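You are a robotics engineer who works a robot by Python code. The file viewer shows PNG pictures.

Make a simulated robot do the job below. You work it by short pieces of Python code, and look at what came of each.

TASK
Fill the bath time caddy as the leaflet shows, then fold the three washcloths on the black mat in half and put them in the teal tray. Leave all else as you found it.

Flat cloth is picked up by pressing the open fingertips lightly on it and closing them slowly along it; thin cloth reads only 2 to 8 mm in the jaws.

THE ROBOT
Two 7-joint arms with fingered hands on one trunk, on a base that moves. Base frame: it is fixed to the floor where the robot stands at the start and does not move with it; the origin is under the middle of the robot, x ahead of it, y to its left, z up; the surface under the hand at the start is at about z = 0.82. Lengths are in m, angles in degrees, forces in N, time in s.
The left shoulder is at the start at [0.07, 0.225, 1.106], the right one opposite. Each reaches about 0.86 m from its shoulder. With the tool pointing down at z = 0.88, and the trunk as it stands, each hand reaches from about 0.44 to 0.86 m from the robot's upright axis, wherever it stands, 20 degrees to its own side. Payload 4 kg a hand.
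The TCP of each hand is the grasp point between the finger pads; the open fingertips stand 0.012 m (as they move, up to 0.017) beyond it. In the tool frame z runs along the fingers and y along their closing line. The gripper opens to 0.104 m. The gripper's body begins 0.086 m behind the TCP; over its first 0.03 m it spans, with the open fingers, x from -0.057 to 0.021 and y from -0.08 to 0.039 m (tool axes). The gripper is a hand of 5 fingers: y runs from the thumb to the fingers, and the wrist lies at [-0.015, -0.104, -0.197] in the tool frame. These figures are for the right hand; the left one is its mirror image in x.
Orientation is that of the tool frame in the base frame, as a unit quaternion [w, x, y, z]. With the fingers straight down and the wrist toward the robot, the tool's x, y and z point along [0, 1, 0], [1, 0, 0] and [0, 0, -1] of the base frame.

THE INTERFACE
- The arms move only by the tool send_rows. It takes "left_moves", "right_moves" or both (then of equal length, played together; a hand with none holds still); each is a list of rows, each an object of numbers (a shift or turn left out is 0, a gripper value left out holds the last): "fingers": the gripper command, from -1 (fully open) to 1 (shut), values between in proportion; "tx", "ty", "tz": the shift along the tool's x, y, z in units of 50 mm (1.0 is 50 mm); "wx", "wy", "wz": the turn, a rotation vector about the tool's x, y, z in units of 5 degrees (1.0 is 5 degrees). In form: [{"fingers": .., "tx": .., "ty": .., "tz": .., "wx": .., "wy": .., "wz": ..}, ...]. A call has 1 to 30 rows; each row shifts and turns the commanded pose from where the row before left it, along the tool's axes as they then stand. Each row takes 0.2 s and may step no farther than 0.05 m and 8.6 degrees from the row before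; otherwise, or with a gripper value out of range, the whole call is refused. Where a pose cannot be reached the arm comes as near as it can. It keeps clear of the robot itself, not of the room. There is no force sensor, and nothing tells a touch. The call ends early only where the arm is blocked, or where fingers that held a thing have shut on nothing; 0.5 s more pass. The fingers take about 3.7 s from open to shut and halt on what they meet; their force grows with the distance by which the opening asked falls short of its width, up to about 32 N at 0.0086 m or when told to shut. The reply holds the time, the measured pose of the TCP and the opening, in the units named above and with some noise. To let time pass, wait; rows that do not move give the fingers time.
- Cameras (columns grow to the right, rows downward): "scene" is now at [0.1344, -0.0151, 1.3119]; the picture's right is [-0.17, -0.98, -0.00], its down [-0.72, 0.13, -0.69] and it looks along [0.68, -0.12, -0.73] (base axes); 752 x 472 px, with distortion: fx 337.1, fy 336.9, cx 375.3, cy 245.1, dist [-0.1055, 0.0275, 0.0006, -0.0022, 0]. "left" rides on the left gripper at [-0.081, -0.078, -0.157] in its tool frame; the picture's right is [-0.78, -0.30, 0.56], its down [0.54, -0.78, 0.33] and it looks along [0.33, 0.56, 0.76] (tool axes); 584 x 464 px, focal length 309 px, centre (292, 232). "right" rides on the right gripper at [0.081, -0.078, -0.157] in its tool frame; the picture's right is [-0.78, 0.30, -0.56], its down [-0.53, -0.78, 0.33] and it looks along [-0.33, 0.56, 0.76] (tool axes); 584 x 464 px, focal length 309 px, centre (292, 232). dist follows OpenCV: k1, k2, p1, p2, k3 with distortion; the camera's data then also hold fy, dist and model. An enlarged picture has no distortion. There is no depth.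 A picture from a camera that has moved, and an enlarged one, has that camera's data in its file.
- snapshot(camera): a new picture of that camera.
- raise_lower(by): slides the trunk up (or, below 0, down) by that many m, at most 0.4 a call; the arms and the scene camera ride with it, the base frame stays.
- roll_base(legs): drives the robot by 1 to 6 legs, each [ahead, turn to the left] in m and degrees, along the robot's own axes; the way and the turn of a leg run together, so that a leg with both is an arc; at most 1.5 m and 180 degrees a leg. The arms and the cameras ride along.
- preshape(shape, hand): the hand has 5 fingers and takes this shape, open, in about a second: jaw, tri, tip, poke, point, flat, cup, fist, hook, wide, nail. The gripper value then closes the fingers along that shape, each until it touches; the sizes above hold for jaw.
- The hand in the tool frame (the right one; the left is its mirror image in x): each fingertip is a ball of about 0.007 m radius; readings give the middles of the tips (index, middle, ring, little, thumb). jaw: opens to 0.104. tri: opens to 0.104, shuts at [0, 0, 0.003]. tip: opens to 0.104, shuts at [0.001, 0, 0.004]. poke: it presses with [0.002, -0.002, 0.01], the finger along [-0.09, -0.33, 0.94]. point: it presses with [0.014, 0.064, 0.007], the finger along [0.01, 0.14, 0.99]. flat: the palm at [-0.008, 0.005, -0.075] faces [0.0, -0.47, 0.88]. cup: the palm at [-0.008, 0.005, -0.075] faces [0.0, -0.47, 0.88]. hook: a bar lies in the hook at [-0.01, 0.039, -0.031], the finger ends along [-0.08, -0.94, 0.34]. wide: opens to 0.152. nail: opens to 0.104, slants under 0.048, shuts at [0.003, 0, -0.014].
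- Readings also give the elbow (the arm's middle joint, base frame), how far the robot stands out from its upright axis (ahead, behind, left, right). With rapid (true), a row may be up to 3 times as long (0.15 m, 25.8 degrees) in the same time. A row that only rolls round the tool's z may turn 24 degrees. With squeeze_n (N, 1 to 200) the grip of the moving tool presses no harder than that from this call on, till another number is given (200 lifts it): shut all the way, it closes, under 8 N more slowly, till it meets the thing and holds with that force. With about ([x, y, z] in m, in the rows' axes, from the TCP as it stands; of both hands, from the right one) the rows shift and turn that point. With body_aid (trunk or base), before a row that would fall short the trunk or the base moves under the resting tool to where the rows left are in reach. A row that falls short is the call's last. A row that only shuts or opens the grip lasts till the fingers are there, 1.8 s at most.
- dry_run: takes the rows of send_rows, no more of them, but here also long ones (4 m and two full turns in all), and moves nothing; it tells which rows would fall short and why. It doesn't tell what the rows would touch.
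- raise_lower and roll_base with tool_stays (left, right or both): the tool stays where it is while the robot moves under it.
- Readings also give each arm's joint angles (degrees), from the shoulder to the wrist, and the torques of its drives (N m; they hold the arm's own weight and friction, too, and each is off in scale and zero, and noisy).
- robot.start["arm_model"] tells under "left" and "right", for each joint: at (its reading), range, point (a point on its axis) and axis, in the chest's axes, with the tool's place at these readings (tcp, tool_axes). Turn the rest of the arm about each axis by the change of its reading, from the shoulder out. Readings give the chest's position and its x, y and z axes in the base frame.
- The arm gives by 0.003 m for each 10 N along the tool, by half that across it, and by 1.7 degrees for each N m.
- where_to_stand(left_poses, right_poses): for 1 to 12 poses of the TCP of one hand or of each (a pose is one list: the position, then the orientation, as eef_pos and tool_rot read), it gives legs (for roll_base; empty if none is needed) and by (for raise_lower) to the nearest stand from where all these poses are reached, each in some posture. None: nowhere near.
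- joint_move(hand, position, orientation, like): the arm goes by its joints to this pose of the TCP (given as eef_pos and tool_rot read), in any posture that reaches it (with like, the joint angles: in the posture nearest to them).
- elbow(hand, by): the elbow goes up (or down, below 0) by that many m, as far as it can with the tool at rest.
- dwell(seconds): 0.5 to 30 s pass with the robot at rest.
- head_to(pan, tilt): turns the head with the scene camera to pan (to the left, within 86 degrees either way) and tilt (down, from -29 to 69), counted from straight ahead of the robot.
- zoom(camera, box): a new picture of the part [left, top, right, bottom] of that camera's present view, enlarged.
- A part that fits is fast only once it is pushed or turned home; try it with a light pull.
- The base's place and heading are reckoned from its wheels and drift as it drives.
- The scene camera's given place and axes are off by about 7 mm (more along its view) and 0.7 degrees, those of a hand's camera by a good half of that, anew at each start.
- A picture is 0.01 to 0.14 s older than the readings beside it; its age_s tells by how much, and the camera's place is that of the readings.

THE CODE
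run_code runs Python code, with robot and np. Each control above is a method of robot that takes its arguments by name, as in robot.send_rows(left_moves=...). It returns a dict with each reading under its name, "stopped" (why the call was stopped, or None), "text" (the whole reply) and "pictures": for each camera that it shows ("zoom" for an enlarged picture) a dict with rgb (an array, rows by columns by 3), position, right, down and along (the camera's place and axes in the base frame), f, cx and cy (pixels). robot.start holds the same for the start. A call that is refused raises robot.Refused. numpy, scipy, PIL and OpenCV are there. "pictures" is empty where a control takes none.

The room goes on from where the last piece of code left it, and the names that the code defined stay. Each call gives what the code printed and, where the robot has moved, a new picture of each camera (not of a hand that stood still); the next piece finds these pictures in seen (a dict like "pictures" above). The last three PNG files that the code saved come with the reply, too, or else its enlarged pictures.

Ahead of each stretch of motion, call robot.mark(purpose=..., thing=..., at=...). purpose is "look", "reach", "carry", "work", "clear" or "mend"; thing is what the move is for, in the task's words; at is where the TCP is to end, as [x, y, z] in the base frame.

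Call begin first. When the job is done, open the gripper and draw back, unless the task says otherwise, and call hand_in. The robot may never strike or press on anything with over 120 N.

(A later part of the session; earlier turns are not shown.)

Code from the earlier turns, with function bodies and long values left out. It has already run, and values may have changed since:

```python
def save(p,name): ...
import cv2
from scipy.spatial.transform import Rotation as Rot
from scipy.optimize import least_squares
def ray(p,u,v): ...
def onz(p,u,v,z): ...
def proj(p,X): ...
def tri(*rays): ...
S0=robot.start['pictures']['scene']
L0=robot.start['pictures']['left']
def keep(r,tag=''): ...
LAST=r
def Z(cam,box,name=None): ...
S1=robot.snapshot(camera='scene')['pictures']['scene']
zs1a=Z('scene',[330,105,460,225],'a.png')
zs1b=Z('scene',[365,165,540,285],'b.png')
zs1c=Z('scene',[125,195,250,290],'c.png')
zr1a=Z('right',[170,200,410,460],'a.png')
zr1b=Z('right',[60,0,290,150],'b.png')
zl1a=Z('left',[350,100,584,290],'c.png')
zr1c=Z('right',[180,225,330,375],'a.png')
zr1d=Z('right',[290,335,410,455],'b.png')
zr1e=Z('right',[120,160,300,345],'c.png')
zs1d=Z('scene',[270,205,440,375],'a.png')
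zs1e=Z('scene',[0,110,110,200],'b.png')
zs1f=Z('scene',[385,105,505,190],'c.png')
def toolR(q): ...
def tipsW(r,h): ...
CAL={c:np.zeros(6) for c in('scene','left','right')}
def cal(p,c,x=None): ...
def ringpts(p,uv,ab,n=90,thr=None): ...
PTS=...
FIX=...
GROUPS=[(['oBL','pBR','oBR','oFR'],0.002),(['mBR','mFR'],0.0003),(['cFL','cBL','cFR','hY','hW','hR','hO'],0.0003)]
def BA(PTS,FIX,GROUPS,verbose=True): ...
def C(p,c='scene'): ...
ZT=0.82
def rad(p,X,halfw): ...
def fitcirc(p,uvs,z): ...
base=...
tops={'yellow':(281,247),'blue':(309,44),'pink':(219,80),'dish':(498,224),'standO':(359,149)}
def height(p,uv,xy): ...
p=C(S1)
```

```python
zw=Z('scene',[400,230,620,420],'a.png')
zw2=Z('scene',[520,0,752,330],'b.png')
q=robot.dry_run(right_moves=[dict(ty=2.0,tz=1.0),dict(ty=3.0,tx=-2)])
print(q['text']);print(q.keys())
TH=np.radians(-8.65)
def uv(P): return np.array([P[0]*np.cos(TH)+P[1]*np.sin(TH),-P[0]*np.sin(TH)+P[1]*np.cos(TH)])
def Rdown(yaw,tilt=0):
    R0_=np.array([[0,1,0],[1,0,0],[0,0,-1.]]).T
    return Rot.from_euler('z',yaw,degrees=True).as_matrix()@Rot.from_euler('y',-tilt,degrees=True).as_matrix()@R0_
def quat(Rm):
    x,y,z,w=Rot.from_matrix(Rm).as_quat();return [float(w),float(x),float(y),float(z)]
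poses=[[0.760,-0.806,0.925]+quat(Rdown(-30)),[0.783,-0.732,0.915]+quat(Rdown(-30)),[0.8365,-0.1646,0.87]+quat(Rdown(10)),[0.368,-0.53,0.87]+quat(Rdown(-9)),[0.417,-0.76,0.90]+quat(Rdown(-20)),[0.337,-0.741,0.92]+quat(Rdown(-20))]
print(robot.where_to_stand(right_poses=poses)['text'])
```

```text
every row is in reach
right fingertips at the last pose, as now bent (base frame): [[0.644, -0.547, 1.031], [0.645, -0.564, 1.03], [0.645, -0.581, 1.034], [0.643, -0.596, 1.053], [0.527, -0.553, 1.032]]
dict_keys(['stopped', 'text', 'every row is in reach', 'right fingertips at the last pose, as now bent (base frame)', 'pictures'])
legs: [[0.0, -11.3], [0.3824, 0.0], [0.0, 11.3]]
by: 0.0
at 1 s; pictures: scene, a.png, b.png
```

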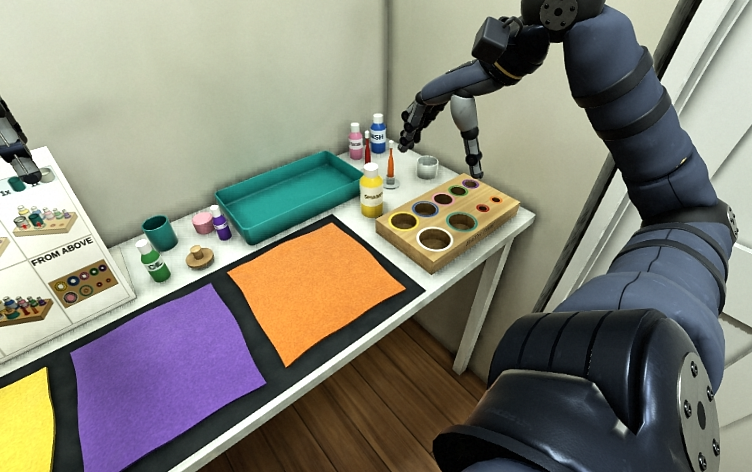

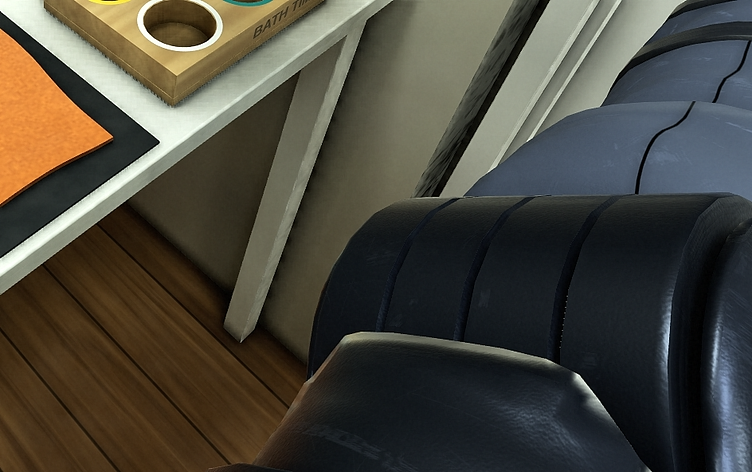

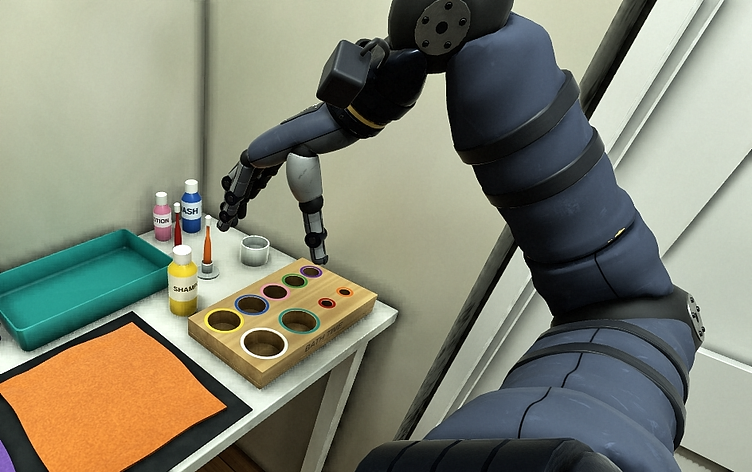

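```python
p=C(zw)
for q_ in [(130,203),(200,270),(300,358),(241,342)]: print(q_,uv(onz(p,*q_,0)))
print('corner',uv(onz(C(zs1a),343,135,0.82)), uv(onz(C(zs1a),343,135,0.80)))
print('table right edge',uv(onz(C(zs1a),345,143,0.82)),uv(onz(C(zs1a),620,275,0.82)))
AM=robot.start['arm_model']
def fk(h,qd):
    m=AM[h];Rm=np.eye(3);t=np.zeros(3);pts=[];axs=[]
    for i in range(7):
        a=np.array(m['axis'][i]);a=a/np.linalg.norm(a);pt=np.array(m['point'][i])
        pts.append(Rm@pt+t);axs.append(Rm@a)
        Ri=Rot.from_rotvec(a*np.radians(qd[i]-m['at'][i])).as_matrix()
        t=Rm@(pt-Ri@pt)+t;Rm=Rm@Ri
    return Rm@np.array(m['tcp'])+t,Rm@np.array(m['tool_axes']).T,np.array(pts),np.array(axs)
def ik(h,P,Rm,q0,it=80,w=None,qref=None):
    """P,Rm in chest frame; damped LS from q0 with limits"""
    rg=np.array(AM[h]['range']);lo,hi=rg[:,0]+2,rg[:,1]-2;q=np.clip(np.array(q0,float),lo,hi)
    for k in range(it):
        p_,R_,pts,axs=fk(h,q)
        e=np.r_[P-p_,0.3*Rot.from_matrix(Rm@R_.T).as_rotvec()]
        if np.linalg.norm(e)<2e-4: break
        J=np.vstack([np.cross(axs,p_-pts).T,0.3*axs.T])
        free=np.ones(7,bool)
        for _ in range(3):
            Jf=J*free;dq=np.degrees(Jf.T@np.linalg.solve(Jf@Jf.T+1e-4*np.eye(6),e))
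            bad=((q<=lo+1e-6)&(dq<0))|((q>=hi-1e-6)&(dq>0))
            if not bad.any():break
            free&=~bad
        s=max(1,np.abs(dq).max()/15);q=np.clip(q+dq/s,lo,hi)
    return q,np.linalg.norm(e),pts
P_,R_,pts,_=fk('right',LAST['right_joint angles']);print(P_,pts)
q=np.array(LAST['right_joint angles']);q[3]=2;pts=fk('right',q)[2];print('max wrist',np.linalg.norm(pts[5]-pts[1]))
q[3]=144;pts=fk('right',q)[2];print('min wrist',np.linalg.norm(pts[5]-pts[1]))
```

```text
(130, 203) [ 0.7354 -0.7751]
(200, 270) [ 0.5423 -0.7691]
(300, 358) [ 0.3184 -0.7729]
(241, 342) [ 0.402  -0.7179]
corner [ 0.9242 -0.7642] [ 0.9567 -0.7931]
table right edge [ 0.9113 -0.7552] [ 0.6156 -0.7628]
[ 0.3357 -0.4525 -0.0218] [[ 0.0698 -0.1548  0.0001]
 [ 0.0698 -0.2248  0.0001]
 [ 0.0531 -0.3208 -0.0175]
 [ 0.0272 -0.5496 -0.0442]
 [ 0.0954 -0.5362  0.0293]
 [ 0.2311 -0.4675  0.1753]
 [ 0.2642 -0.4675  0.1315]]
max wrist 0.6406076406553557
min wrist 0.23656301146488634
at 1 s; pictures: none, as the robot has not moved
```

```python
def Rz(d): return Rot.from_euler('z',d,degrees=True).as_matrix()
def pose(h,r=None):
    r=LAST if r is None else r
    return np.array(r[h+'_eef_pos'],float),toolR(r[h+'_tool_rot'])
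def torows(p0,R0,seq):
    rows=[]
    for s in seq:
        p1,R1=s[0],s[1]
        t=R0.T@(np.array(p1)-p0)/0.05;w=np.degrees(Rot.from_matrix(R0.T@R1).as_rotvec())/5
        row=dict(zip(('tx','ty','tz','wx','wy','wz'),[round(float(a),5) for a in (*t,*w)]))
        if len(s)>2 and s[2] is not None: row['fingers']=float(np.clip(s[2],-1,1))
        rows.append(row);p0,R0=np.array(p1),R1
    return rows
def hyp(stand,u,v,z,yaw,tilt=0):
    ub,vb,ph,dz=stand
    P=Rz(-ph)@np.array([u-ub,v-vb,z-dz]);return P,Rdown(yaw-ph,tilt)
def test(stand,seq,h='right'):
    ss=[hyp(stand,*s) for s in seq]
    q=robot.dry_run(**{h+'_moves':torows(*pose(h),ss)})
    return q['text'].split('\n'+h+' fingertips')[0]
for stand in [(0.16,-0.12,0,0),(0.16,-0.12,0,0.1),(0.12,-0.14,12,0.05)]:
    print(stand)
    print(' Y',test(stand,[(0.639,-0.464,1.03,-10),(0.639,-0.464,0.932,-10),(0.639,-0.464,1.0,-10),(0.526,-0.46,1.0,0),(0.526,-0.46,0.94,0)]))
    print(' B',test(stand,[(0.8,-0.6,1.03,-30),(0.873,-0.682,1.0,-30),(0.873,-0.682,0.925,-30),(0.86,-0.67,1.07,-30),(0.526,-0.527,1.07,0),(0.526,-0.527,0.93,0)]))
    print(' G',test(stand,[(0.7,-0.2,1.03,20),(0.75,0,0.9,30),(0.75,0,1.05,30),(0.526,-0.642,1.05,-10),(0.526,-0.642,0.91,-10),(0.526,-0.69,0.9,-10)]))
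    print(' W',test(stand,[(0.675,-0.692,1.0,-10),(0.675,-0.692,0.85,-10),(0.675,-0.692,1.0,-10),(0.444,-0.469,1.0,0),(0.444,-0.469,0.87,0)]))
    print(' W2',test(stand,[(0.675,-0.692,1.0,-10),(0.675,-0.692,0.85,-10),(0.675,-0.692,1.0,-10),(0.444,-0.469,1.0,70),(0.444,-0.469,0.87,70)]))
    print(' R',test(stand,[(0.79,-0.57,1.0,-10),(0.79,-0.57,0.92,-10),(0.79,-0.57,1.06,-10),(0.444,-0.63,1.06,0),(0.444,-0.63,0.92,0)]))
```

```text
(0.16, -0.12, 0, 0)
 Y right hand would fall short: row 5 (row 5: joint 4 at its end (1 is at the shoulder); short by 0.01 m and 0.0 degrees; the last pose is in reach with the trunk moved by -0.05 m; with body_aid the robot looks for a place from which the rows are in reach)
 B right hand would fall short: row 3 (row 3: joint 1, 2 at its end (1 is at the shoulder); short by 0.013 m and 0.0 degrees; another posture of the arm reaches the last pose; with body_aid the robot looks for a place from which the rows are in reach)
 G right hand would fall short: row 2, 3, 4 (row 2: joint 1, 2 at its end (1 is at the shoulder); short by 0.208 m and 8.0 degrees; another posture of the arm reaches the last pose; with body_aid the robot looks for a place from which the rows are in reach)
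 W right hand would fall short: row 4, 5 (row 4: joint 4 at its end (1 is at the shoulder); short by 0.044 m and 1.0 degrees; the last pose is in reach with the trunk moved by 0.15 m; with body_aid the robot looks for a place from which the rows are in reach)
 W2 every row is in reach
 R every row is in reach
(0.16, -0.12, 0, 0.1)
 Y right hand would fall short: row 4 (row 4: joint 4 at its end (1 is at the shoulder); short by 0.007 m and 0.0 degrees; another posture of the arm reaches the last pose; with body_aid the robot looks for a place from which the rows are in reach)
 B right hand would fall short: row 2, 3, 4 (row 2: joint 1, 2 at its end (1 is at the shoulder); short by 0.014 m and 0.0 degrees; another posture of the arm reaches the last pose; with body_aid the robot looks for a place from which the rows are in reach)
 G right hand would fall short: row 2, 3, 4 (row 2: joint 1, 2 at its end (1 is at the shoulder); short by 0.228 m and 9.0 degrees; another posture of the arm reaches the last pose; with body_aid the robot looks for a place from which the rows are in reach)
 W right hand would fall short: row 4, 5 (row 4: joint 4 at its end (1 is at the shoulder); short by 0.064 m and 2.0 degrees; the last pose is in reach with the trunk moved by 0.05 m; with body_aid the robot looks for a place from which the rows are in reach)
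 W2 every row is in reach
 R every row is in reach
(0.12, -0.14, 12, 0.05)
 Y right hand would fall short: row 4, 5 (row 4: joint 4 at its end (1 is at the shoulder); short by 0.008 m and 1.0 degrees; the last pose is in reach with the trunk moved by 0.05 m; with body_aid the robot looks for a place from which the rows are in reach)
 B right hand would fall short: row 3 (row 3: joint 1 at its end (1 is at the shoulder); short by 0.013 m and 0.0 degrees; another posture of the arm reaches the last pose; with body_aid the robot looks for a place from which the rows are in reach)
 G right hand would fall short: row 2, 3, 4 (row 2: joint 1, 2 at its end (1 is at the shoulder); short by 0.142 m and 6.0 degrees; another posture of the arm reaches the last pose; with body_aid the robot looks for a place from which the rows are in reach)
 W right hand would fall short: row 4, 5 (row 4: joint 4 at its end (1 is at the shoulder); short by 0.064 m and 1.0 degrees; the last pose is in reach with the trunk moved by 0.1 m; with body_aid the robot looks for a place from which the rows are in reach)
 W2 every row is in reach
 R every row is in reach
at 1 s; pictures: scene
```

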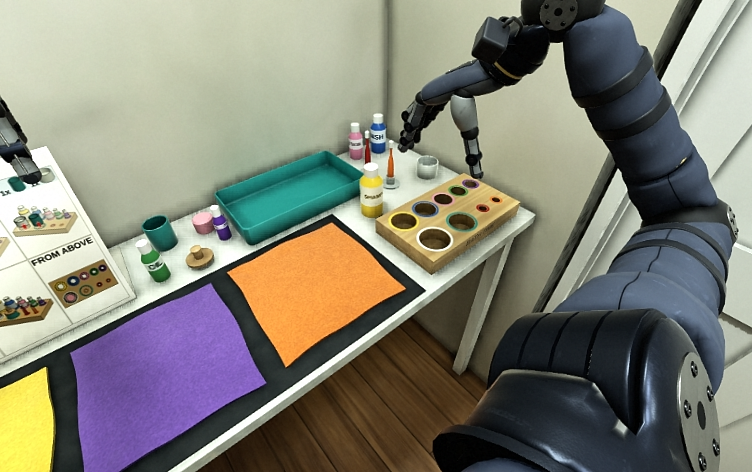

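```python
rng=np.random.default_rng(0)
def sols(h,P,Rm,n=24):
    out=[]
    for k in range(n):
        q0=[rng.uniform(-20,140),rng.uniform(0,80),rng.uniform(-100,80),rng.uniform(30,130),rng.uniform(-20,120),rng.uniform(-110,-30),rng.uniform(-60,90)]
        q,e,pts=ik(h,P,Rm,q0,it=40)
        if e<1e-3: out.append((q,pts[3]))
    return out
def show(stand,s,h='right',n=16):
    P,Rm=hyp(stand,*s);so=sols(h,P-np.array([0,0,1.1062]),Rm,n)
    so=[a for a in so if a[0][1]<90 and a[0][5]<0];so.sort(key=lambda a:a[1][2])
    print(s,len(so))
    for q,e in ([so[0],so[len(so)//2],so[-1]] if so else []):
        E=Rz(stand[2])@e+[stand[0],stand[1],1.1062+stand[3]]
        print('    ',np.round(q),np.round(E,2))
import time;t=time.time()
st=(0.16,-0.12,0,0.0)
for s in [(0.639,-0.464,0.932,-10),(0.526,-0.46,0.94,20),(0.873,-0.682,0.925,-30),(0.884,-0.605,0.915,-30),(0.526,-0.527,0.93,0),(0.75,0,0.9,30),(0.852,-0.037,0.87,25),(0.526,-0.69,0.9,0),(0.444,-0.469,0.87,70),(0.444,-0.555,0.87,40),(0.444,-0.63,0.92,0)]: show(st,s)
print(time.time()-t)
```

```text
(0.639, -0.464, 0.932, -10) 10
     [  27.   38.    4.  126.   35. -113.   26.] [ 0.36 -0.55  0.88]
     [ 33.  67. -18. 126.  54. -91.  48.] [ 0.32 -0.65  1.  ]
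     [ 113.   80. -110.  126.   63.  -70.   61.] [ 0.3  -0.67  1.13]
(0.526, -0.46, 0.94, 20) 13
     [   8.   42.   31.  139.   69. -112.    5.] [ 0.28 -0.57  0.87]
     [   2.   50.   32.  139.   72. -104.    9.] [ 0.25 -0.6   0.9 ]
     [-64.  75.  75. 139.  84. -66.  16.] [ 0.17 -0.67  1.07]
(0.873, -0.682, 0.925, -30) 15
     [ 72.  34. -12.  36.  17. -72.   8.] [ 0.5  -0.53  1.04]
     [ 77.  41. -40.  36.  40. -68.  16.] [ 0.48 -0.55  1.06]
     [ 93.  46. -93.  36.  78. -56.  24.] [ 0.47 -0.57  1.12]
(0.884, -0.605, 0.915, -30) 16
     [ 65.  22.   4.  49.  -1. -79.  10.] [ 0.51 -0.47  0.99]
     [ 70.  38. -37.  49.  33. -74.  27.] [ 0.49 -0.54  1.03]
     [ 93.  45. -95.  49.  70. -59.  40.] [ 0.48 -0.57  1.12]
(0.526, -0.527, 0.93, 0) 7
     [   2.   41.   39.  136.   57. -112.    9.] [ 0.26 -0.57  0.87]
     [  -7.   49.   41.  136.   62. -103.   15.] [ 0.22 -0.6   0.9 ]
     [-15.  54.  44. 136.  66. -96.  18.] [ 0.2  -0.62  0.93]
(0.75, 0, 0.9, 30) 16
     [ 48. -21. -26.  79.   4. -93.   6.] [ 0.47 -0.22  0.91]
     [ 64.  -3. -55.  79.  33. -85.  31.] [ 0.53 -0.31  0.97]
     [ 102.    3. -109.   79.   75.  -50.   57.] [ 0.55 -0.34  1.17]
(0.852, -0.037, 0.87, 25) 16
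     [ 58. -21. -14.  53.   1. -77.   1.] [ 0.5  -0.22  0.96]
     [ 66.  -8. -44.  53.  28. -72.  17.] [ 0.53 -0.29  0.99]
     [ 87.   1. -93.  53.  70. -54.  35.] [ 0.56 -0.33  1.09]
(0.526, -0.69, 0.9, 0) 12
     [   6.   40.   54.  108.   51. -110.  -25.] [ 0.27 -0.57  0.86]
     [  -2.   44.   53.  108.   58. -103.  -20.] [ 0.24 -0.59  0.88]
     [-40.  60.  62. 108.  78. -76.  -9.] [ 0.14 -0.64  0.98]
(0.444, -0.469, 0.87, 70) 13
     [ -13.   39.   42.  131.   94. -113.  -47.] [ 0.19 -0.56  0.86]
     [ -16.   41.   43.  131.   95. -109.  -47.] [ 0.18 -0.57  0.87]
     [  97.  -11.  103.  131.  -94. -113.  169.] [ 0.56 -0.3   1.14]
(0.444, -0.555, 0.87, 40) 8
     [ -15.   34.   58.  126.   82. -113.  -40.] [ 0.17 -0.54  0.85]
     [ -17.   35.   58.  126.   84. -110.  -39.] [ 0.16 -0.55  0.85]
     [-50.  49.  64. 126.  97. -81. -39.] [ 0.08 -0.61  0.97]
(0.444, -0.63, 0.92, 0) 9
     [ -13.   38.   68.  127.   68. -112.  -13.] [ 0.18 -0.56  0.86]
     [ -17.   39.   69.  127.   70. -108.  -11.] [ 0.17 -0.57  0.87]
     [-64.  49.  82. 127.  86. -73.  -4.] [ 0.05 -0.61  1.01]
1.2901694774627686
at 1 s; pictures: none, as the robot has not moved
```

```python
robot.mark(purpose='look',thing='room between the trunk and the table',at=[0.336,-0.453,1.084])
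r=robot.head_to(pan=0,tilt=69);LAST=r
S2=robot.snapshot(camera='scene')['pictures']['scene']
print({a:(b if a!='rgb' else b.shape) for a,b in S2.items()})
```

```text
{'position': array([ 0.1091, -0.0003,  1.2838]), 'right': array([-0.0001, -1.    , -0.0002]), 'down': array([-0.9318,  0.0002, -0.3629]), 'along': array([ 0.3629,  0.0002, -0.9318]), 'f': 337.1, 'cx': 375.3, 'cy': 245.1, 'fy': 336.9, 'dist': array([-0.1055,  0.0275,  0.0006, -0.0022,  0.    ]), 'model': 'radial', 'age_s': 0.105, 'rgb': (472, 752, 3)}
at 3 s; pictures: scene
```

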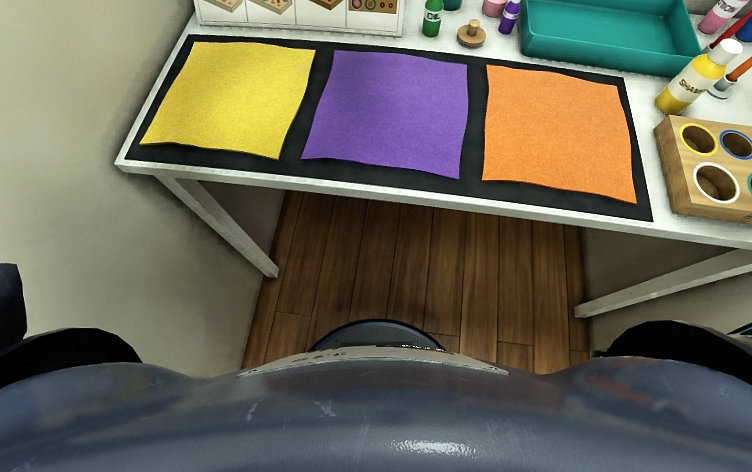

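```python
from scipy.ndimage import map_coordinates,gaussian_filter
def lab(p): 
    if '_lab' not in p: p['_lab']=gaussian_filter(cv2.cvtColor(p['rgb'].astype(np.float32)/255,cv2.COLOR_RGB2LAB).astype(float),(0.6,0.6,0))
    return p['_lab']
def edges(p,uvs,nrm,w=4):
    """strongest colour edge along the normal near each predicted pixel"""
    im=lab(p);s=np.arange(-w-1,w+1.01,0.25)
    Q=uvs[:,None,:]+s[None,:,None]*nrm[:,None,:]
    V=np.stack([map_coordinates(im[...,k],[Q[...,1],Q[...,0]],order=1,mode='nearest') for k in range(3)],-1)
    G=np.linalg.norm(V[:,8:]-V[:,:-8],axis=-1);ss=s[4:-4]
    i=G.argmax(1);g=G.max(1)
    Wt=np.clip(G-0.7*g[:,None],0,None)*(np.abs(ss[None]-ss[i][:,None])<1.6)
    off=(Wt*ss).sum(1)/(Wt.sum(1)+1e-9)
    H,Wd=im.shape[:2];ok=(uvs[:,0]>3)&(uvs[:,0]<Wd-4)&(uvs[:,1]>3)&(uvs[:,1]<H-4)
    return uvs+off[:,None]*nrm,g*ok
def circ(c,rr,a): return np.stack([c[0]+rr*np.cos(a),c[1]+rr*np.sin(a),c[2]+0*a],-1)
def fitring(p,c,rr,w=4,arc=(0,360),fixr=False,n=72,gmin=8):
    c=np.array(c,float);a=np.radians(np.linspace(arc[0],arc[1],n,endpoint=False))
    for ww in (w,max(w/2,2),1.5):
        U=proj(p,circ(c,rr,a));T=proj(p,circ(c,rr,a+0.01))-U;N=np.c_[T[:,1],-T[:,0]];N/=np.linalg.norm(N,axis=1)[:,None]
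        E,g=edges(p,U,N,ww);ok=g>gmin
        def f(x): return ((proj(p,circ([x[0],x[1],c[2]],rr if fixr else x[2],a))-E)*N).sum(1)[ok]
        s=least_squares(f,[c[0],c[1],rr],loss='cauchy',f_scale=0.5,x_scale=0.001)
        c[:2]=s.x[:2];rr=rr if fixr else s.x[2]
    return c,rr,float(np.mean(np.abs(s.fun)<0.7)*ok.mean())
p=C(zs1b);HOLE={};RING={}
init=dict(Y=((180,224),59),B=((262,178),52),P=((332,139),45),G=((390,106),39.5),V=((438,79),34),W=((299,291),70.5),T=((403,225),62),R=((486,173),26.5),O=((539,139.5),25.5))
for n,(c,hw) in init.items():
    X_=onz(p,*c,0.861);r0=min(np.arange(0.01,0.05,0.0002),key=lambda q:abs(np.ptp(proj(p,circ(X_,q,np.linspace(0,6.3,90)))[:,0])/2-hw))
    c1,r1,ql=fitring(p,X_,r0,3);c2,r2,q2=fitring(p,c1,r1-0.0052,2)
    HOLE[n]=c1;RING[n]=r1;print(n,c1,round(r1,4),round(ql,2),'inner',c2,round(r2,4),round(q2,2),uv(c1))
for st in [(0.17,-0.11,0,0.11)]:
  for s in [(0.639,-0.464,0.932,-10),(0.526,-0.46,1.0,0),(0.526,-0.46,0.94,0),(0.873,-0.682,0.925,-33),(0.884,-0.605,0.915,-30),(0.526,-0.527,1.0,0),(0.526,-0.527,0.93,0)]: show(st,s)
for st in [(0.17,-0.11,0,0.22)]:
  for s in [(0.526,-0.46,1.0,0),(0.75,0,0.9,30),(0.852,-0.037,0.87,25),(0.526,-0.69,0.9,0),(0.444,-0.469,0.87,-35),(0.444,-0.469,0.92,-35),(0.444,-0.555,0.89,-35),(0.444,-0.555,0.95,-35),(0.444,-0.63,0.92,-30),(0.444,-0.63,1.0,-30)]: show(st,s)
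```

```text
Y [ 0.4516 -0.5348  0.861 ] 0.0332 1.0 inner [ 0.4512 -0.5343  0.861 ] 0.0276 1.0 [ 0.5269 -0.4608]
B [ 0.4417 -0.6006  0.861 ] 0.0301 1.0 inner [ 0.4418 -0.6008  0.861 ] 0.0253 0.99 [ 0.527  -0.5273]
P [ 0.4326 -0.6604  0.861 ] 0.0271 1.0 inner [ 0.4323 -0.6596  0.861 ] 0.0215 1.0 [ 0.527  -0.5878]
G [ 0.4245 -0.7141  0.861 ] 0.0241 0.99 inner [ 0.4242 -0.7133  0.861 ] 0.0184 1.0 [ 0.5271 -0.6422]
V [ 0.4173 -0.762   0.861 ] 0.021 1.0 inner [ 0.4174 -0.7622  0.861 ] 0.0163 1.0 [ 0.5271 -0.6906]
W [ 0.369  -0.5308  0.861 ] 0.0372 1.0 inner [ 0.3688 -0.5303  0.861 ] 0.0317 1.0 [ 0.4447 -0.4692]
T [ 0.3562 -0.6152  0.861 ] 0.0342 1.0 inner [ 0.3559 -0.6144  0.861 ] 0.0284 1.0 [ 0.4446 -0.5546]
R [ 0.345  -0.6897  0.861 ] 0.015 1.0 inner [ 0.3448 -0.6888  0.861 ] 0.0093 1.0 [ 0.4448 -0.6299]
O [ 0.3372 -0.7413  0.861 ] 0.015 1.0 inner [ 0.337  -0.7404  0.861 ] 0.0094 1.0 [ 0.4449 -0.6822]
(0.639, -0.464, 0.932, -10) 16
     [  14.    7.   22.  125.    9. -104.   -8.] [ 0.34 -0.38  0.9 ]
     [  5.  50.  -1. 125.  35. -85.  36.] [ 0.28 -0.59  1.01]
     [ 72.  82. -89. 125.  44. -60.  67.] [ 0.3  -0.66  1.2 ]
(0.526, -0.46, 1.0, 0) 0
(0.526, -0.46, 0.94, 0) 0
(0.873, -0.682, 0.925, -33) 15
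     [ 62.  25.  17.  34.  -6. -62.   3.] [ 0.51 -0.48  1.09]
     [ 66.  19.  41.  34. -26. -60.  -6.] [ 0.53 -0.45  1.1 ]
     [ 74.  45. -71.  34.  62. -51.  27.] [ 0.48 -0.55  1.15]
(0.884, -0.605, 0.915, -30) 16
     [ 54.  22.   7.  47.   0. -68.  10.] [ 0.5  -0.46  1.05]
     [ 60.  38. -37.  47.  34. -63.  30.] [ 0.48 -0.53  1.1 ]
     [  86.   45. -107.   47.   75.  -44.   46.] [ 0.49 -0.55  1.19]
(0.526, -0.527, 1.0, 0) 11
     [  -0.   30.   43.  136.   50. -112.   -3.] [ 0.25 -0.51  0.94]
     [  -7.   36.   43.  136.   54. -106.    3.] [ 0.23 -0.54  0.96]
     [-31.  53.  48. 136.  64. -84.  16.] [ 0.16 -0.61  1.05]
(0.526, -0.527, 0.93, 0) 6
     [  -4.   16.   44.  134.   39. -105.  -18.] [ 0.23 -0.44  0.9 ]
     [-20.  33.  39. 134.  49. -88.  -0.] [ 0.16 -0.53  0.96]
     [-32.  44.  39. 134.  53. -77.   9.] [ 0.13 -0.57  1.01]
(0.526, -0.46, 1.0, 0) 11
     [  -5.   -1.   36.  139.   23. -101.  -24.] [ 0.23 -0.34  1.  ]
     [-15.  14.  29. 139.  31. -93.  -8.] [ 0.18 -0.42  1.01]
     [  95.  -21.  127.  139.  -34.  -87. -131.] [ 0.55 -0.23  1.34]
(0.75, 0, 0.9, 30) 16
     [ 28. -19. -25.  67.  -4. -63.  -0.] [ 0.4  -0.22  1.06]
     [ 42.  -2. -57.  67.  18. -60.  26.] [ 0.47 -0.3   1.09]
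     [  76.    1. -113.   67.   47.  -40.   65.] [ 0.56 -0.32  1.24]
(0.852, -0.037, 0.87, 25) 16
     [ 50. -19. -18.  27.   2. -43.   0.] [ 0.49 -0.22  1.14]
     [ 52. -15. -33.  27.  14. -42.   6.] [ 0.5  -0.24  1.15]
     [ 60. -10. -76.  27.  47. -37.  20.] [ 0.52 -0.26  1.17]
(0.526, -0.69, 0.9, 0) 9
     [  6.  15.  62.  92.  34. -90. -57.] [ 0.28 -0.44  1.02]
     [ -8.  24.  50.  92.  48. -79. -44.] [ 0.21 -0.48  1.03]
     [-23.  37.  39.  92.  62. -63. -32.] [ 0.16 -0.55  1.09]
(0.444, -0.469, 0.87, -35) 15
     [-28. -20.  33. 133.   2. -61.  -3.] [ 0.11 -0.23  1.04]
     [-41.  61. -15. 133.  -9. -69.  96.] [ 0.15 -0.62  1.19]
     [  44.   79. -112.  133.   -8.  -74.  129.] [ 0.29 -0.66  1.26]
(0.444, -0.469, 0.92, -35) 16
     [-26. -21.  35. 141.   2. -72.  -5.] [ 0.12 -0.23  1.04]
     [-19.  85. -42. 141.  -4. -75. 117.] [ 0.24 -0.66  1.28]
     [  81.   84. -145.  141.   -4.  -75.  127.] [ 0.28 -0.66  1.3 ]
(0.444, -0.555, 0.89, -35) 10
     [ -6. -20.  61. 128.  13. -75. -28.] [ 0.22 -0.24  1.01]
     [-29.  -1.  40. 128.  16. -67.   3.] [ 0.1  -0.34  1.03]
     [-64.  60.  17. 128.   2. -53.  87.] [ 0.11 -0.62  1.24]
(0.444, -0.555, 0.95, -35) 10
     [ -9. -13.  56. 137.  13. -87. -19.] [ 0.2  -0.28  1.  ]
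     [  6. -21.  68. 137.   9. -90. -36.] [ 0.28 -0.24  1.01]
     [ 58. -20. 113. 137.  -9. -90. -87.] [ 0.51 -0.24  1.15]
(0.444, -0.63, 0.92, -30) 7
     [ -7.  -2.  64. 122.  24. -84. -27.] [ 0.21 -0.34  1.  ]
     [-29.  12.  49. 122.  32. -71.  -3.] [ 0.1  -0.42  1.04]
     [-52.  35.  39. 122.  34. -52.  29.] [ 0.04 -0.53  1.15]
(0.444, -0.63, 1.0, -30) 7
     [   3.    2.   68.  130.   21. -103.  -29.] [ 0.26 -0.37  1.  ]
     [-14.  10.  60. 130.  31. -94. -11.] [ 0.17 -0.41  1.01]
     [-53.  36.  52. 130.  43. -65.  27.] [ 0.04 -0.54  1.16]
at 3 s; pictures: none, as the robot has not moved
```

```python
def brief(r,h='right'):
    print('t',r['t'],'stopped',r['stopped'],'|',h,r[h+'_eef_pos'],r[h+'_tool_rot'],'w',r[h+'_grip_width'],'q',r[h+'_joint angles'],'elbow',r[h+'_elbow'],'chest',r['chest position'])
robot.mark(purpose='reach',thing='pink lotion bottle',at=[0.783,-0.731,0.915])
r=robot.raise_lower(by=0.12,tool_stays='right');LAST=r;brief(r);print(r['stands out'])
```

```text
t 5.3 stopped None | right [0.3359, -0.4528, 1.0832] [-0.001, 0.707, 0.707, -0.001] w 0.1037 q [-50.0, 61.4, 76.4, 132.1, 81.6, -82.9, 14.2] elbow [-0.035, -0.524, 1.132] chest [0.0001, -0.0002, 1.2259]
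[0.65, 0.27, 0.31, 0.59]
at 5 s; pictures: scene, left
```

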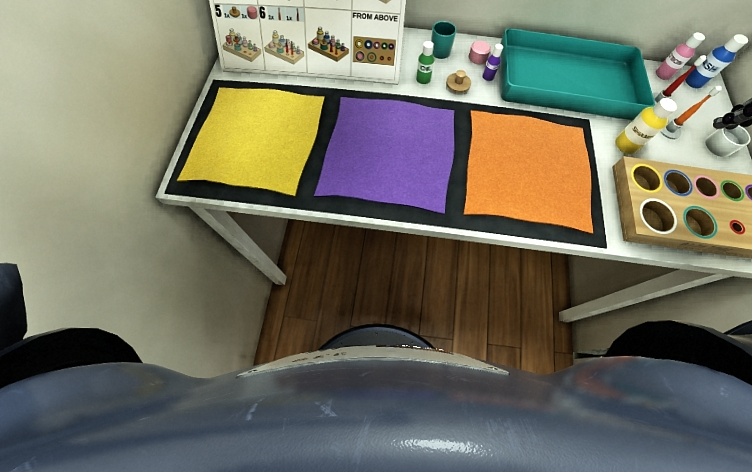

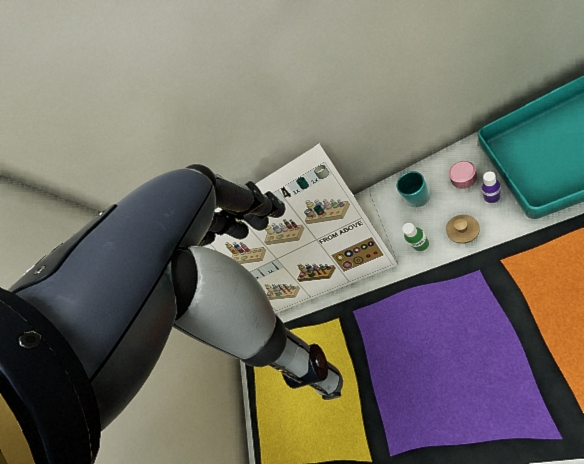

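```python
S3=robot.snapshot(camera='scene')['pictures']['scene']
zs3a=Z('scene',[590,135,752,265],'a.png')
zs3b=Z('scene',[400,10,560,130],'b.png')
zs3c=Z('scene',[150,60,480,225])
zs3d=Z('scene',[600,20,752,160],'c.png')
zl3=Z('left',[380,140,560,290])
zs3e=Z('scene',[440,20,680,250])
```

```text
at 5 s; pictures: a.png, b.png, c.png
```

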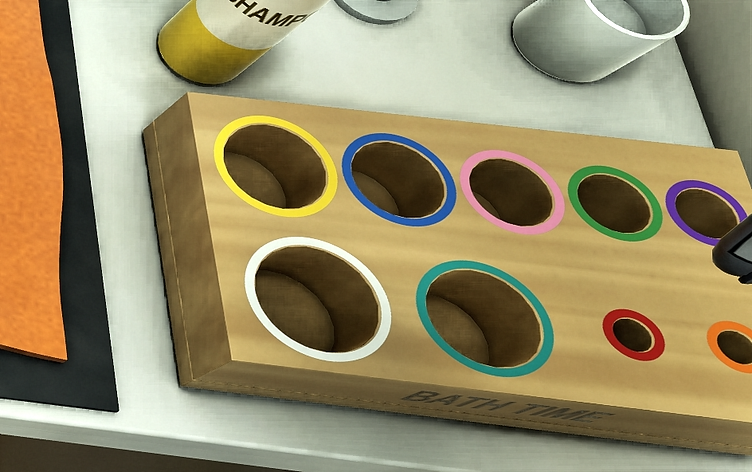

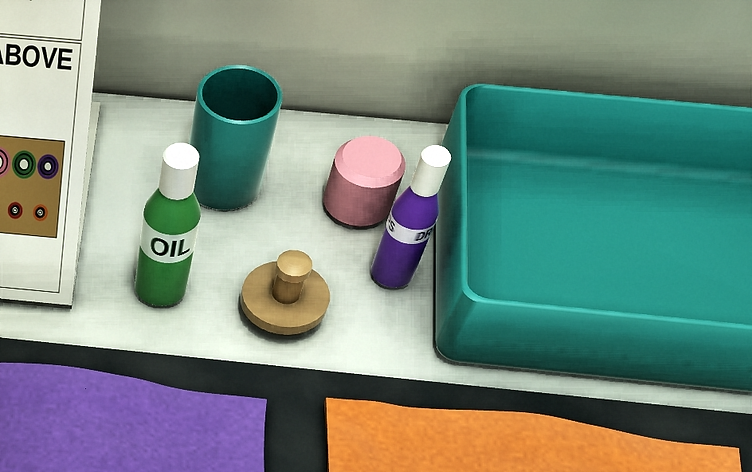

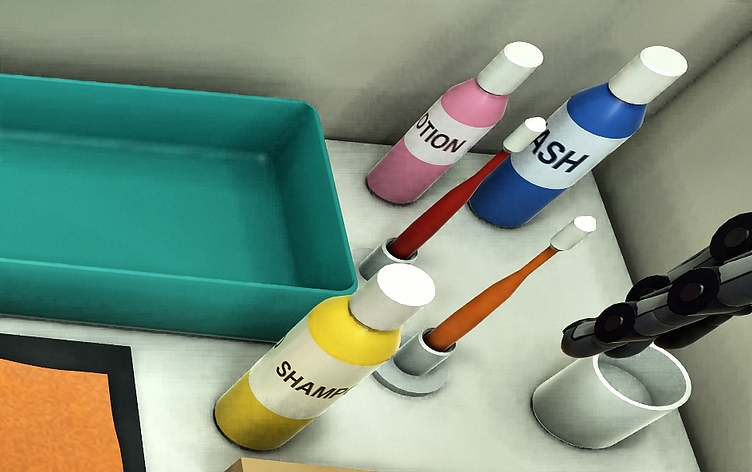

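```python
def ringobs(p,c,n,w=6,H=None):
    pc=cal(p,c);c0=(HOLE if H is None else H)[n]
    best=None
    for dx in(-0.003,0,0.003):
        for dy in (-0.003,0,0.003):
            try: c1,r1,ql=fitring(pc,c0+[dx,dy,0],RING[n],3)
            except Exception: continue
            sc=ql-abs(r1-RING[n])*200
            if best is None or sc>best[0]: best=(sc,c1,r1,ql)
    _,c1,r1,ql=best
    u,v=proj(pc,c1)[0];return (p,c,u,v),c1,r1,ql
for n in HOLE:
    obs=[]
    for p,c,ns in((zs1b,'scene','YBPGVWTRO'),(zs3a,'scene','YBPGWTR'),(zr1c,'right','YW'),(zr1d,'right','RO')):
        if n in ns:
            o,c1,r1,ql=ringobs(p,c,n);print(n,c,c1,round(r1,4),round(ql,2));obs.append(o)
    if len(obs)>1: PTS['h'+n]=obs
PTS['oBL'].append((zs3b,'scene',326,398));PTS['pBR'].append((zs3b,'scene',266,399));PTS['oBR']+= [(zs3d,'scene',107,373),(zs3b,'scene',738,448)]
PTS['oFR'].append((zs3a,'scene',67,360));PTS['mBR'].append((zs3d,'scene',130,346));PTS['mFR'].append((zs3a,'scene',118,411))
PTS['capP'].append((zs3b,'scene',435.5,155));PTS['knob'].append((zs3b,'scene',294,262));PTS['capG'].append((zs3b,'scene',181,155.5));PTS['cup'].append((zs3b,'scene',239,94));PTS['soap'].append((zs3b,'scene',371,158))
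PTS['cFL'].append((zs3a,'scene',232,360));PTS['cBL'].append((zs3a,'scene',188,92))
PTS['capY']=[(zs1a,'scene',281,247),(zs3d,'scene',406,285)];PTS['capB']=[(zs1a,'scene',309,44),(zs3d,'scene',664,61)];PTS['capK']=[(zs1a,'scene',219,80),(zs3d,'scene',523.5,54.5)]
GROUPS[2]=(['cFL','cBL','cFR']+[k for k in PTS if k[0]=='h'],0.0003)
X=BA(PTS,FIX,GROUPS)
```

```text
Y scene [ 0.4516 -0.5348  0.861 ] 0.0332 1.0
Y scene [ 0.4502 -0.5339  0.861 ] 0.0332 1.0
Y right [ 0.4515 -0.5346  0.861 ] 0.0331 1.0
B scene [ 0.4417 -0.6006  0.861 ] 0.0301 1.0
B scene [ 0.4403 -0.5997  0.861 ] 0.0301 1.0
P scene [ 0.4326 -0.6604  0.861 ] 0.0271 1.0
P scene [ 0.4312 -0.6594  0.861 ] 0.0271 1.0
G scene [ 0.4245 -0.7141  0.861 ] 0.0241 0.99
G scene [ 0.4231 -0.7132  0.861 ] 0.0241 1.0
V scene [ 0.4173 -0.762   0.861 ] 0.021 1.0
W scene [ 0.369  -0.5308  0.861 ] 0.0372 1.0
W scene [ 0.3676 -0.53    0.861 ] 0.0371 1.0
W right [ 0.369  -0.5306  0.861 ] 0.0371 0.94
T scene [ 0.3562 -0.6152  0.861 ] 0.0342 1.0
T scene [ 0.3547 -0.6143  0.861 ] 0.0342 1.0
R scene [ 0.345  -0.6897  0.861 ] 0.015 1.0
R scene [ 0.3436 -0.6887  0.861 ] 0.015 1.0
R right [ 0.3447 -0.6891  0.861 ] 0.015 1.0
O scene [ 0.3372 -0.7413  0.861 ] 0.015 1.0
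O right [ 0.3368 -0.7406  0.861 ] 0.015 1.0
scene [-0.2148 -1.4578 12.495 ] [-0.5136 -0.0394  0.752 ] sd [1.1304 0.8304 0.8074] [0.088  0.0973 0.0853]
left [-0.4911  2.0959 -3.8399] [-0.1656 -0.0127  0.0585] sd [1.9053 2.8949 2.5719] [0.2743 0.223  0.1956]
right [ 2.57    1.9653 -0.0175] [ 0.1098  0.2523 -0.124 ] sd [2.4631 1.4802 1.6758] [0.1471 0.2657 0.1095]
oBL [ 0.639  -0.2108  0.8292] [3.7782 1.8366 3.3934] [[0.0, 0.1], [-0.1, 0.7], [0.2, 0.1], [0.1, -0.4], [-0.3, 0.8], [-0.8, -1.0]]
pBR [ 0.6405 -0.1748  0.8262] [3.8124 1.697  3.46  ] [[0.6, -0.4], [-0.3, -0.5], [-0.3, -0.2], [-0.7, 0.5], [-0.1, 0.3]]
oBR [ 0.5973 -0.4579  0.8277] [3.563  3.284  3.3562] [[0.1, 0.0], [-0.0, -0.2], [-0.3, 1.0], [-0.1, 0.7], [0.2, -0.6]]
oFR [ 0.3472 -0.4127  0.8284] [1.8067 2.6874 3.3631] [[-0.0, -2.4], [0.0, 0.5], [-0.5, 0.7], [-0.6, -0.0]]
mBR [ 0.6261 -0.4852  0.8219] [3.8108 3.547  3.3067] [[-0.9, 0.1], [0.6, 0.0], [0.0, -0.1], [0.0, 0.9]]
mFR [ 0.319  -0.4381  0.8218] [1.6038 2.8244 3.3006] [[-0.3, -1.0], [-0.2, 0.4], [0.2, -0.0], [-0.2, -0.1]]
capP [ 0.7497 -0.2691  0.9036] [4.4345 2.2152 2.9249] [[-0.6, 0.1], [0.5, -0.5], [0.7, -0.5], [-0.2, 1.0]]
knob [ 0.7204 -0.1934  0.8565] [4.3284 1.8685 3.2932] [[-0.8, -0.3], [0.1, 0.7], [0.3, 0.5], [0.1, -0.1]]
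capG [ 0.74   -0.1159  0.9138] [4.5868 1.5661 3.1106] [[0.2, 0.1], [-0.5, 0.2], [0.2, -0.3]]
cup [ 0.8363 -0.1645  0.8819] [5.8083 1.9666 3.6836] [[0.5, 0.2], [-0.9, 0.5], [0.2, -0.7]]
soap [ 0.8118 -0.2543  0.8545] [5.4395 2.4189 3.72  ] [[-0.5, -0.1], [-0.1, -0.2], [0.7, 0.9]]
cFL [ 0.3334 -0.4764  0.8603] [1.7071 3.0661 3.0618] [[0.5, 0.3], [-0.4, -0.2], [0.4, -0.9]]
cBL [ 0.5011 -0.502   0.8603] [2.8542 3.4031 3.0598] [[0.1, 0.1], [-0.0, -0.2], [0.2, 0.0]]
cFR [ 0.2886 -0.7744  0.8603] [1.5725 5.5699 3.0712] [[0.4, -1.0], [-0.4, -0.1]]
hY [ 0.4513 -0.5363  0.8603] [2.5325 3.6138 3.0631] [[0.1, 0.1], [-0.1, -0.0], [0.1, 0.0]]
hW [ 0.3685 -0.5324  0.8603] [1.9602 3.511  3.0648] [[0.1, 0.1], [-0.2, -0.1], [0.2, 0.1]]
hR [ 0.3445 -0.6916  0.8603] [1.88   4.7871 3.0743] [[0.1, 0.3], [-0.1, 0.1], [0.2, -0.1]]
hO [ 0.3366 -0.7433  0.8603] [1.8658 5.2913 3.0714] [[0.1, 0.4], [0.1, -0.1]]
leafTR [ 0.8718 -0.0775  1.0856] [7.9751 1.6164 2.8215] [[-0.1, 0.0], [0.7, -0.2]]
hB [ 0.4415 -0.6024  0.8603] [2.5151 4.1703 3.0712] [[0.1, 0.1], [-0.0, -0.1]]
hP [ 0.4324 -0.6623  0.8603] [2.4847 4.6411 3.0714] [[0.1, 0.1], [0.0, -0.1]]
hG [ 0.4243 -0.7162  0.8603] [2.4601 5.078  3.0715] [[0.0, 0.1], [0.0, -0.1]]
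hT [ 0.3557 -0.6171  0.8603] [1.9515 4.1902 3.0712] [[0.1, 0.1], [-0.0, -0.1]]
capY [ 0.5555 -0.5493  0.9481] [6.5983 7.6096 5.8692] [[0.1, -0.1], [-0.1, 0.0]]
capB [ 0.7519 -0.7971  0.9395] [11.7149 14.134   7.4484] [[-0.5, 0.4], [0.4, 0.1]]
capK [ 0.7728 -0.7213  0.9305] [11.7628 12.383   7.3923] [[-0.5, 0.5], [0.4, 0.0]]
[1.2842 2.4961]
[ 4.4848 -1.1801]
[10.4702 -3.5458]
[-7.9013  6.8318]
at 5 s; pictures: none, as the robot has not moved
```

```python
def feats(p,O,ax,parts):
    """points+tangents on the visible outline of a body of revolution. parts: ('cyl',r,z0,z1,sides) / ('arc',r,z,a0,a1) angles from the camera side"""
    ax=ax/np.linalg.norm(ax);d=p['position']-O;e1=d-ax*(d@ax);D=np.linalg.norm(e1);e1/=D;e2=np.cross(ax,e1);P=[];T=[]
    for pt in parts:
        if pt[0]=='cyl':
            _,rr,z0,z1=pt[:4];sd=pt[4] if len(pt)>4 else (1,-1);a=np.arccos(min(rr/D,0.99))
            for s in sd:
                for z in np.linspace(z0,z1,12): P.append(O+ax*z+rr*(np.cos(a)*e1+s*np.sin(a)*e2));T.append(ax)
        else:
            _,rr,z,a0,a1=pt
            for a in np.radians(np.linspace(a0,a1,max(6,int(abs(a1-a0)/9)))): P.append(O+ax*z+rr*(np.cos(a)*e1+np.sin(a)*e2));T.append(-np.sin(a)*e1+np.cos(a)*e2)
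    return np.array(P),np.array(T)
def fitmodel(views,model,x0,free=None,ws=(6,4,2.5,1.5),prior=None,gmin=4):
    x=np.array(x0,float);free=list(range(len(x))) if free is None else free
    for w in ws:
        data=[]
        for p in views:
            P,T=feats(p,*model(x));U=proj(p,P);t=proj(p,P+1e-4*T)-U;N=np.c_[t[:,1],-t[:,0]];N/=np.linalg.norm(N,axis=1)[:,None]
            E,g=edges(p,U,N,w);data.append((E,N,g>gmin))
        def f(y):
            xx=x.copy();xx[free]=y;out=[]
            for p,(E,N,ok) in zip(views,data): out.append(((proj(p,feats(p,*model(xx))[0])-E)*N).sum(1)[ok])
            if prior is not None: out.append(((xx-np.array(x0))/np.array(prior))[free])
            return np.concatenate(out)
        s=least_squares(f,x[free],loss='cauchy',f_scale=max(0.5,w/4),x_scale=0.001);x[free]=s.x
    return x,float(np.mean(np.abs(s.fun)<0.8))
def draw(p,Ps,name=None,col=(255,0,0),im=None):
    im=p['rgb'].copy() if im is None else im
    for P in Ps:
        for u,v in proj(p,P):
            if np.isfinite(u) and abs(u)<5000 and abs(v)<5000: cv2.circle(im,(int(round(u*16)),int(round(v*16))),14,col,-1,cv2.LINE_AA,4)
    if name: save(im,name)
    return im
UP=np.array([0,0,1.]);ZT=0.8203
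def bottle(x): 
    X_,Y_,R_,rc,H,hc=x[:6]
    return np.array([X_,Y_,ZT]),UP,[('cyl',R_,0.006,H*0.6),('arc',R_,0.001,-70,70),('cyl',rc,H-hc+0.002,H-0.002),('arc',rc,H,90,270),('arc',rc,H-hc,-60,60)]
ITEM={}
views=[C(zs1a),C(zs3d)]
for n,x0 in dict(yellow=[0.562,-0.556,0.026,0.017,0.123,0.02],blue=[0.7605,-0.807,0.0225,0.015,0.114,0.02],pink=[0.7835,-0.7325,0.0195,0.013,0.104,0.02]).items():
    x,ql=fitmodel(views,bottle,x0);ITEM[n]=x;print(n,x,ql,uv(x))
def can(x):
    return np.array([x[0],x[1],ZT]),UP,[('cyl',x[2],0.004,x[3]-0.003),('arc',x[2],0.001,-70,70),('arc',x[2],x[3],90,270)]
x,ql=fitmodel(views,can,[0.564,-0.787,0.03,0.041]);ITEM['dish']=x;print('dish',x,ql,uv(x))
for p,nm in zip(views,('a.png','b.png')): draw(p,[feats(p,*bottle(ITEM[n]))[0] for n in('yellow','blue','pink')]+[feats(p,*can(ITEM['dish']))[0]],nm)
views=[C(zs1c),C(zs3b),C(zl1a,'left')]
for n,x0 in dict(green=[*X['capG'][:2],0.0165,0.0105,0.0935,0.019],purple=[*X['capP'][:2],0.0135,0.0085,0.0833,0.019]).items():
    x,ql=fitmodel(views,bottle,x0);ITEM[n]=x;print(n,x,ql,uv(x))
x,ql=fitmodel(views,can,[*X['cup'][:2],0.026,0.0616]);ITEM['cup']=x;print('cup',x,ql,uv(x))
def soap(x): return np.array([x[0],x[1],ZT]),UP,[('cyl',x[2],0.004,x[3]-0.007),('arc',x[2],0.001,-70,70),('arc',x[2],x[3]-0.004,-60,60),('arc',x[2]-0.004,x[3],130,230)]
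x,ql=fitmodel(views,soap,[*X['soap'][:2],0.023,0.034]);ITEM['soap']=x;print('soap',x,ql,uv(x))
p=views[0];draw(p,[feats(p,*bottle(ITEM[n]))[0] for n in('green','purple')]+[feats(p,*can(ITEM['cup']))[0],feats(p,*soap(ITEM['soap']))[0]],'c.png');
```

```text
yellow [ 0.5615 -0.5554  0.0261  0.0159  0.1236  0.0206] 0.8020833333333334 [ 0.6386 -0.4646]
blue [ 0.7585 -0.8043  0.0227  0.0143  0.1153  0.0203] 0.8534031413612565 [ 0.8709 -0.681 ]
pink [ 0.7813 -0.7299  0.0203  0.0123  0.105   0.0202] 0.921875 [ 0.8822 -0.6041]
dish [ 0.5614 -0.7833  0.0301  0.0432] 0.8230088495575221 [ 0.6728 -0.69  ]
green [ 0.738  -0.1153  0.0167  0.0105  0.095   0.02  ] 0.7326388888888888 [ 0.7469 -0.003 ]
purple [ 0.7511 -0.2695  0.0138  0.0087  0.083   0.0201] 0.75 [ 0.783  -0.1535]
cup [ 0.833  -0.1639  0.0265  0.0617] 0.5352941176470588 [ 0.8482 -0.0368]
soap [ 0.8117 -0.2535  0.0231  0.0362] 0.7142857142857143 [ 0.8406 -0.1286]
at 5 s; pictures: a.png, b.png, c.png
```

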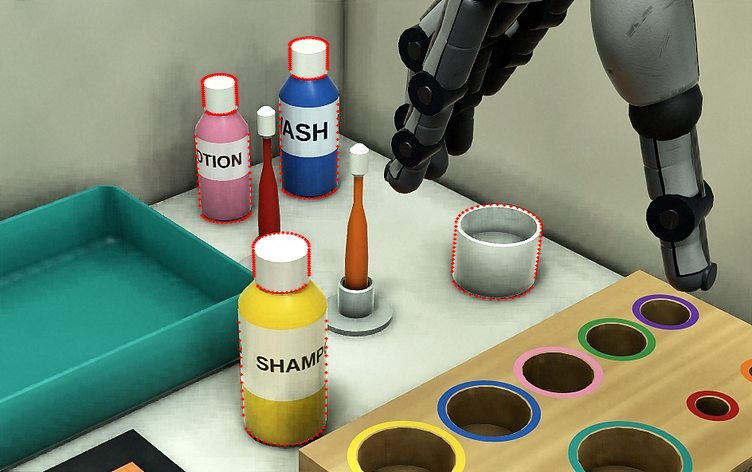

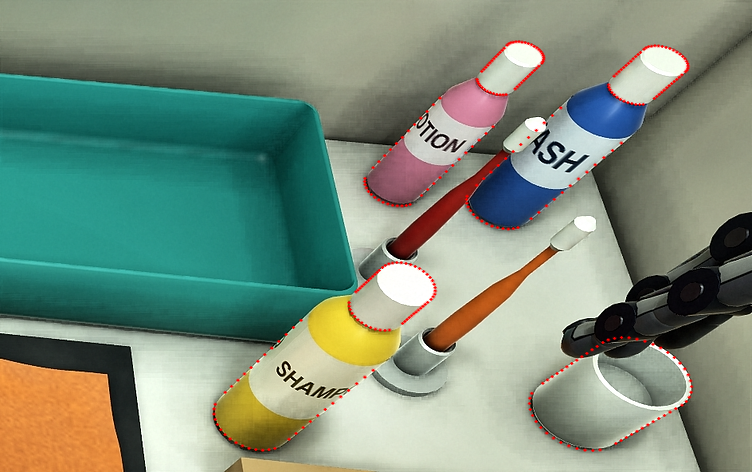

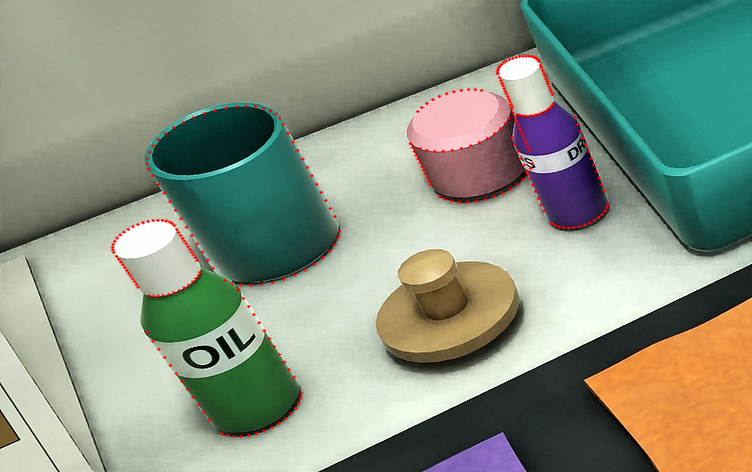

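```python
robot.mark(purpose='reach',thing='pink lotion bottle',at=[0.781,-0.730,0.915])
r=robot.roll_base(legs=[[0.0,-58.5],[0.063,0.0],[0.148,49.85]]);LAST=r;brief(r);print(r['robot x, y, heading'],uv(r['robot x, y, heading']))
r=robot.head_to(pan=-38,tilt=50);LAST=r
```

```text
t 11.2 stopped None | right [0.4064, -0.6324, 1.0837] [0.0, 0.761, 0.649, 0.0] w 0.1037 q [-49.8, 61.3, 76.4, 132.3, 81.6, -83.2, 14.2] elbow [0.03, -0.644, 1.131] chest [0.1473, -0.1326, 1.2258]
[0.1485, -0.1297, -9.2] [ 0.1663 -0.1059]
at 13 s; pictures: scene, right, left
```

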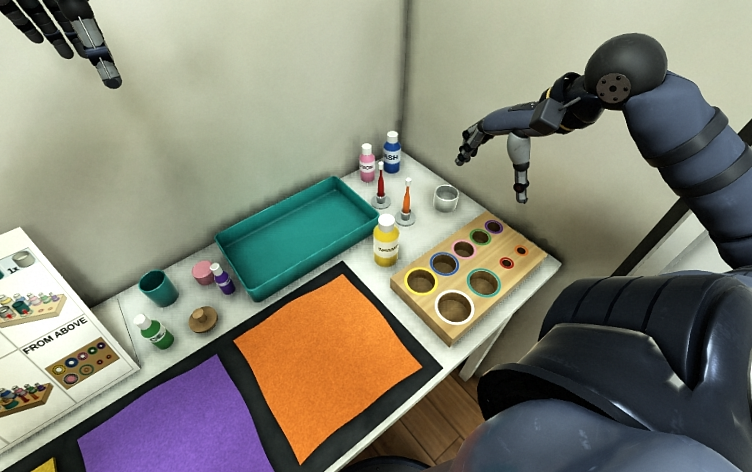

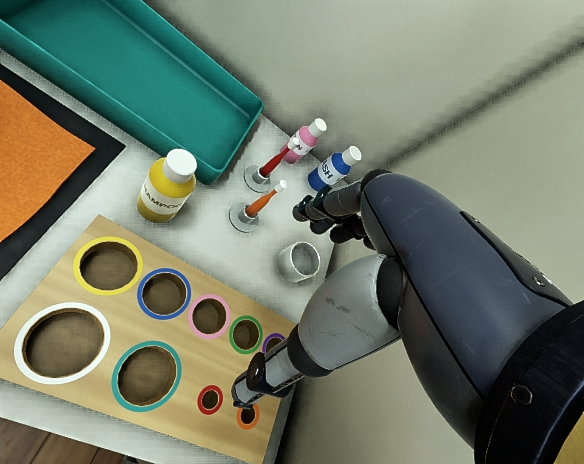

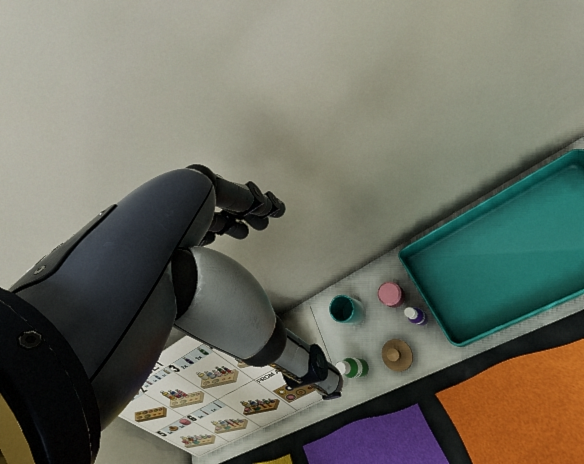

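```python
zs4a=Z('scene',[380,200,560,345],'a.png')
zs4b=Z('scene',[340,120,480,275],'b.png')
zs4c=Z('scene',[120,250,270,365])
zr4a=Z('right',[0,210,300,450])
zr4b=Z('right',[130,105,370,295],'c.png')
zl4=Z('left',[310,260,490,410])
for p,c in((zs4a,'scene'),(zr4a,'right')):
    im=draw(cal(p,c),[circ(X['h'+n],RING[n],np.linspace(0,6.28,30)) for n in 'YBPGWTRO'],'o_%s.png'%c)
```

```text
at 13 s; pictures: c.png, o_scene.png, o_right.png
```

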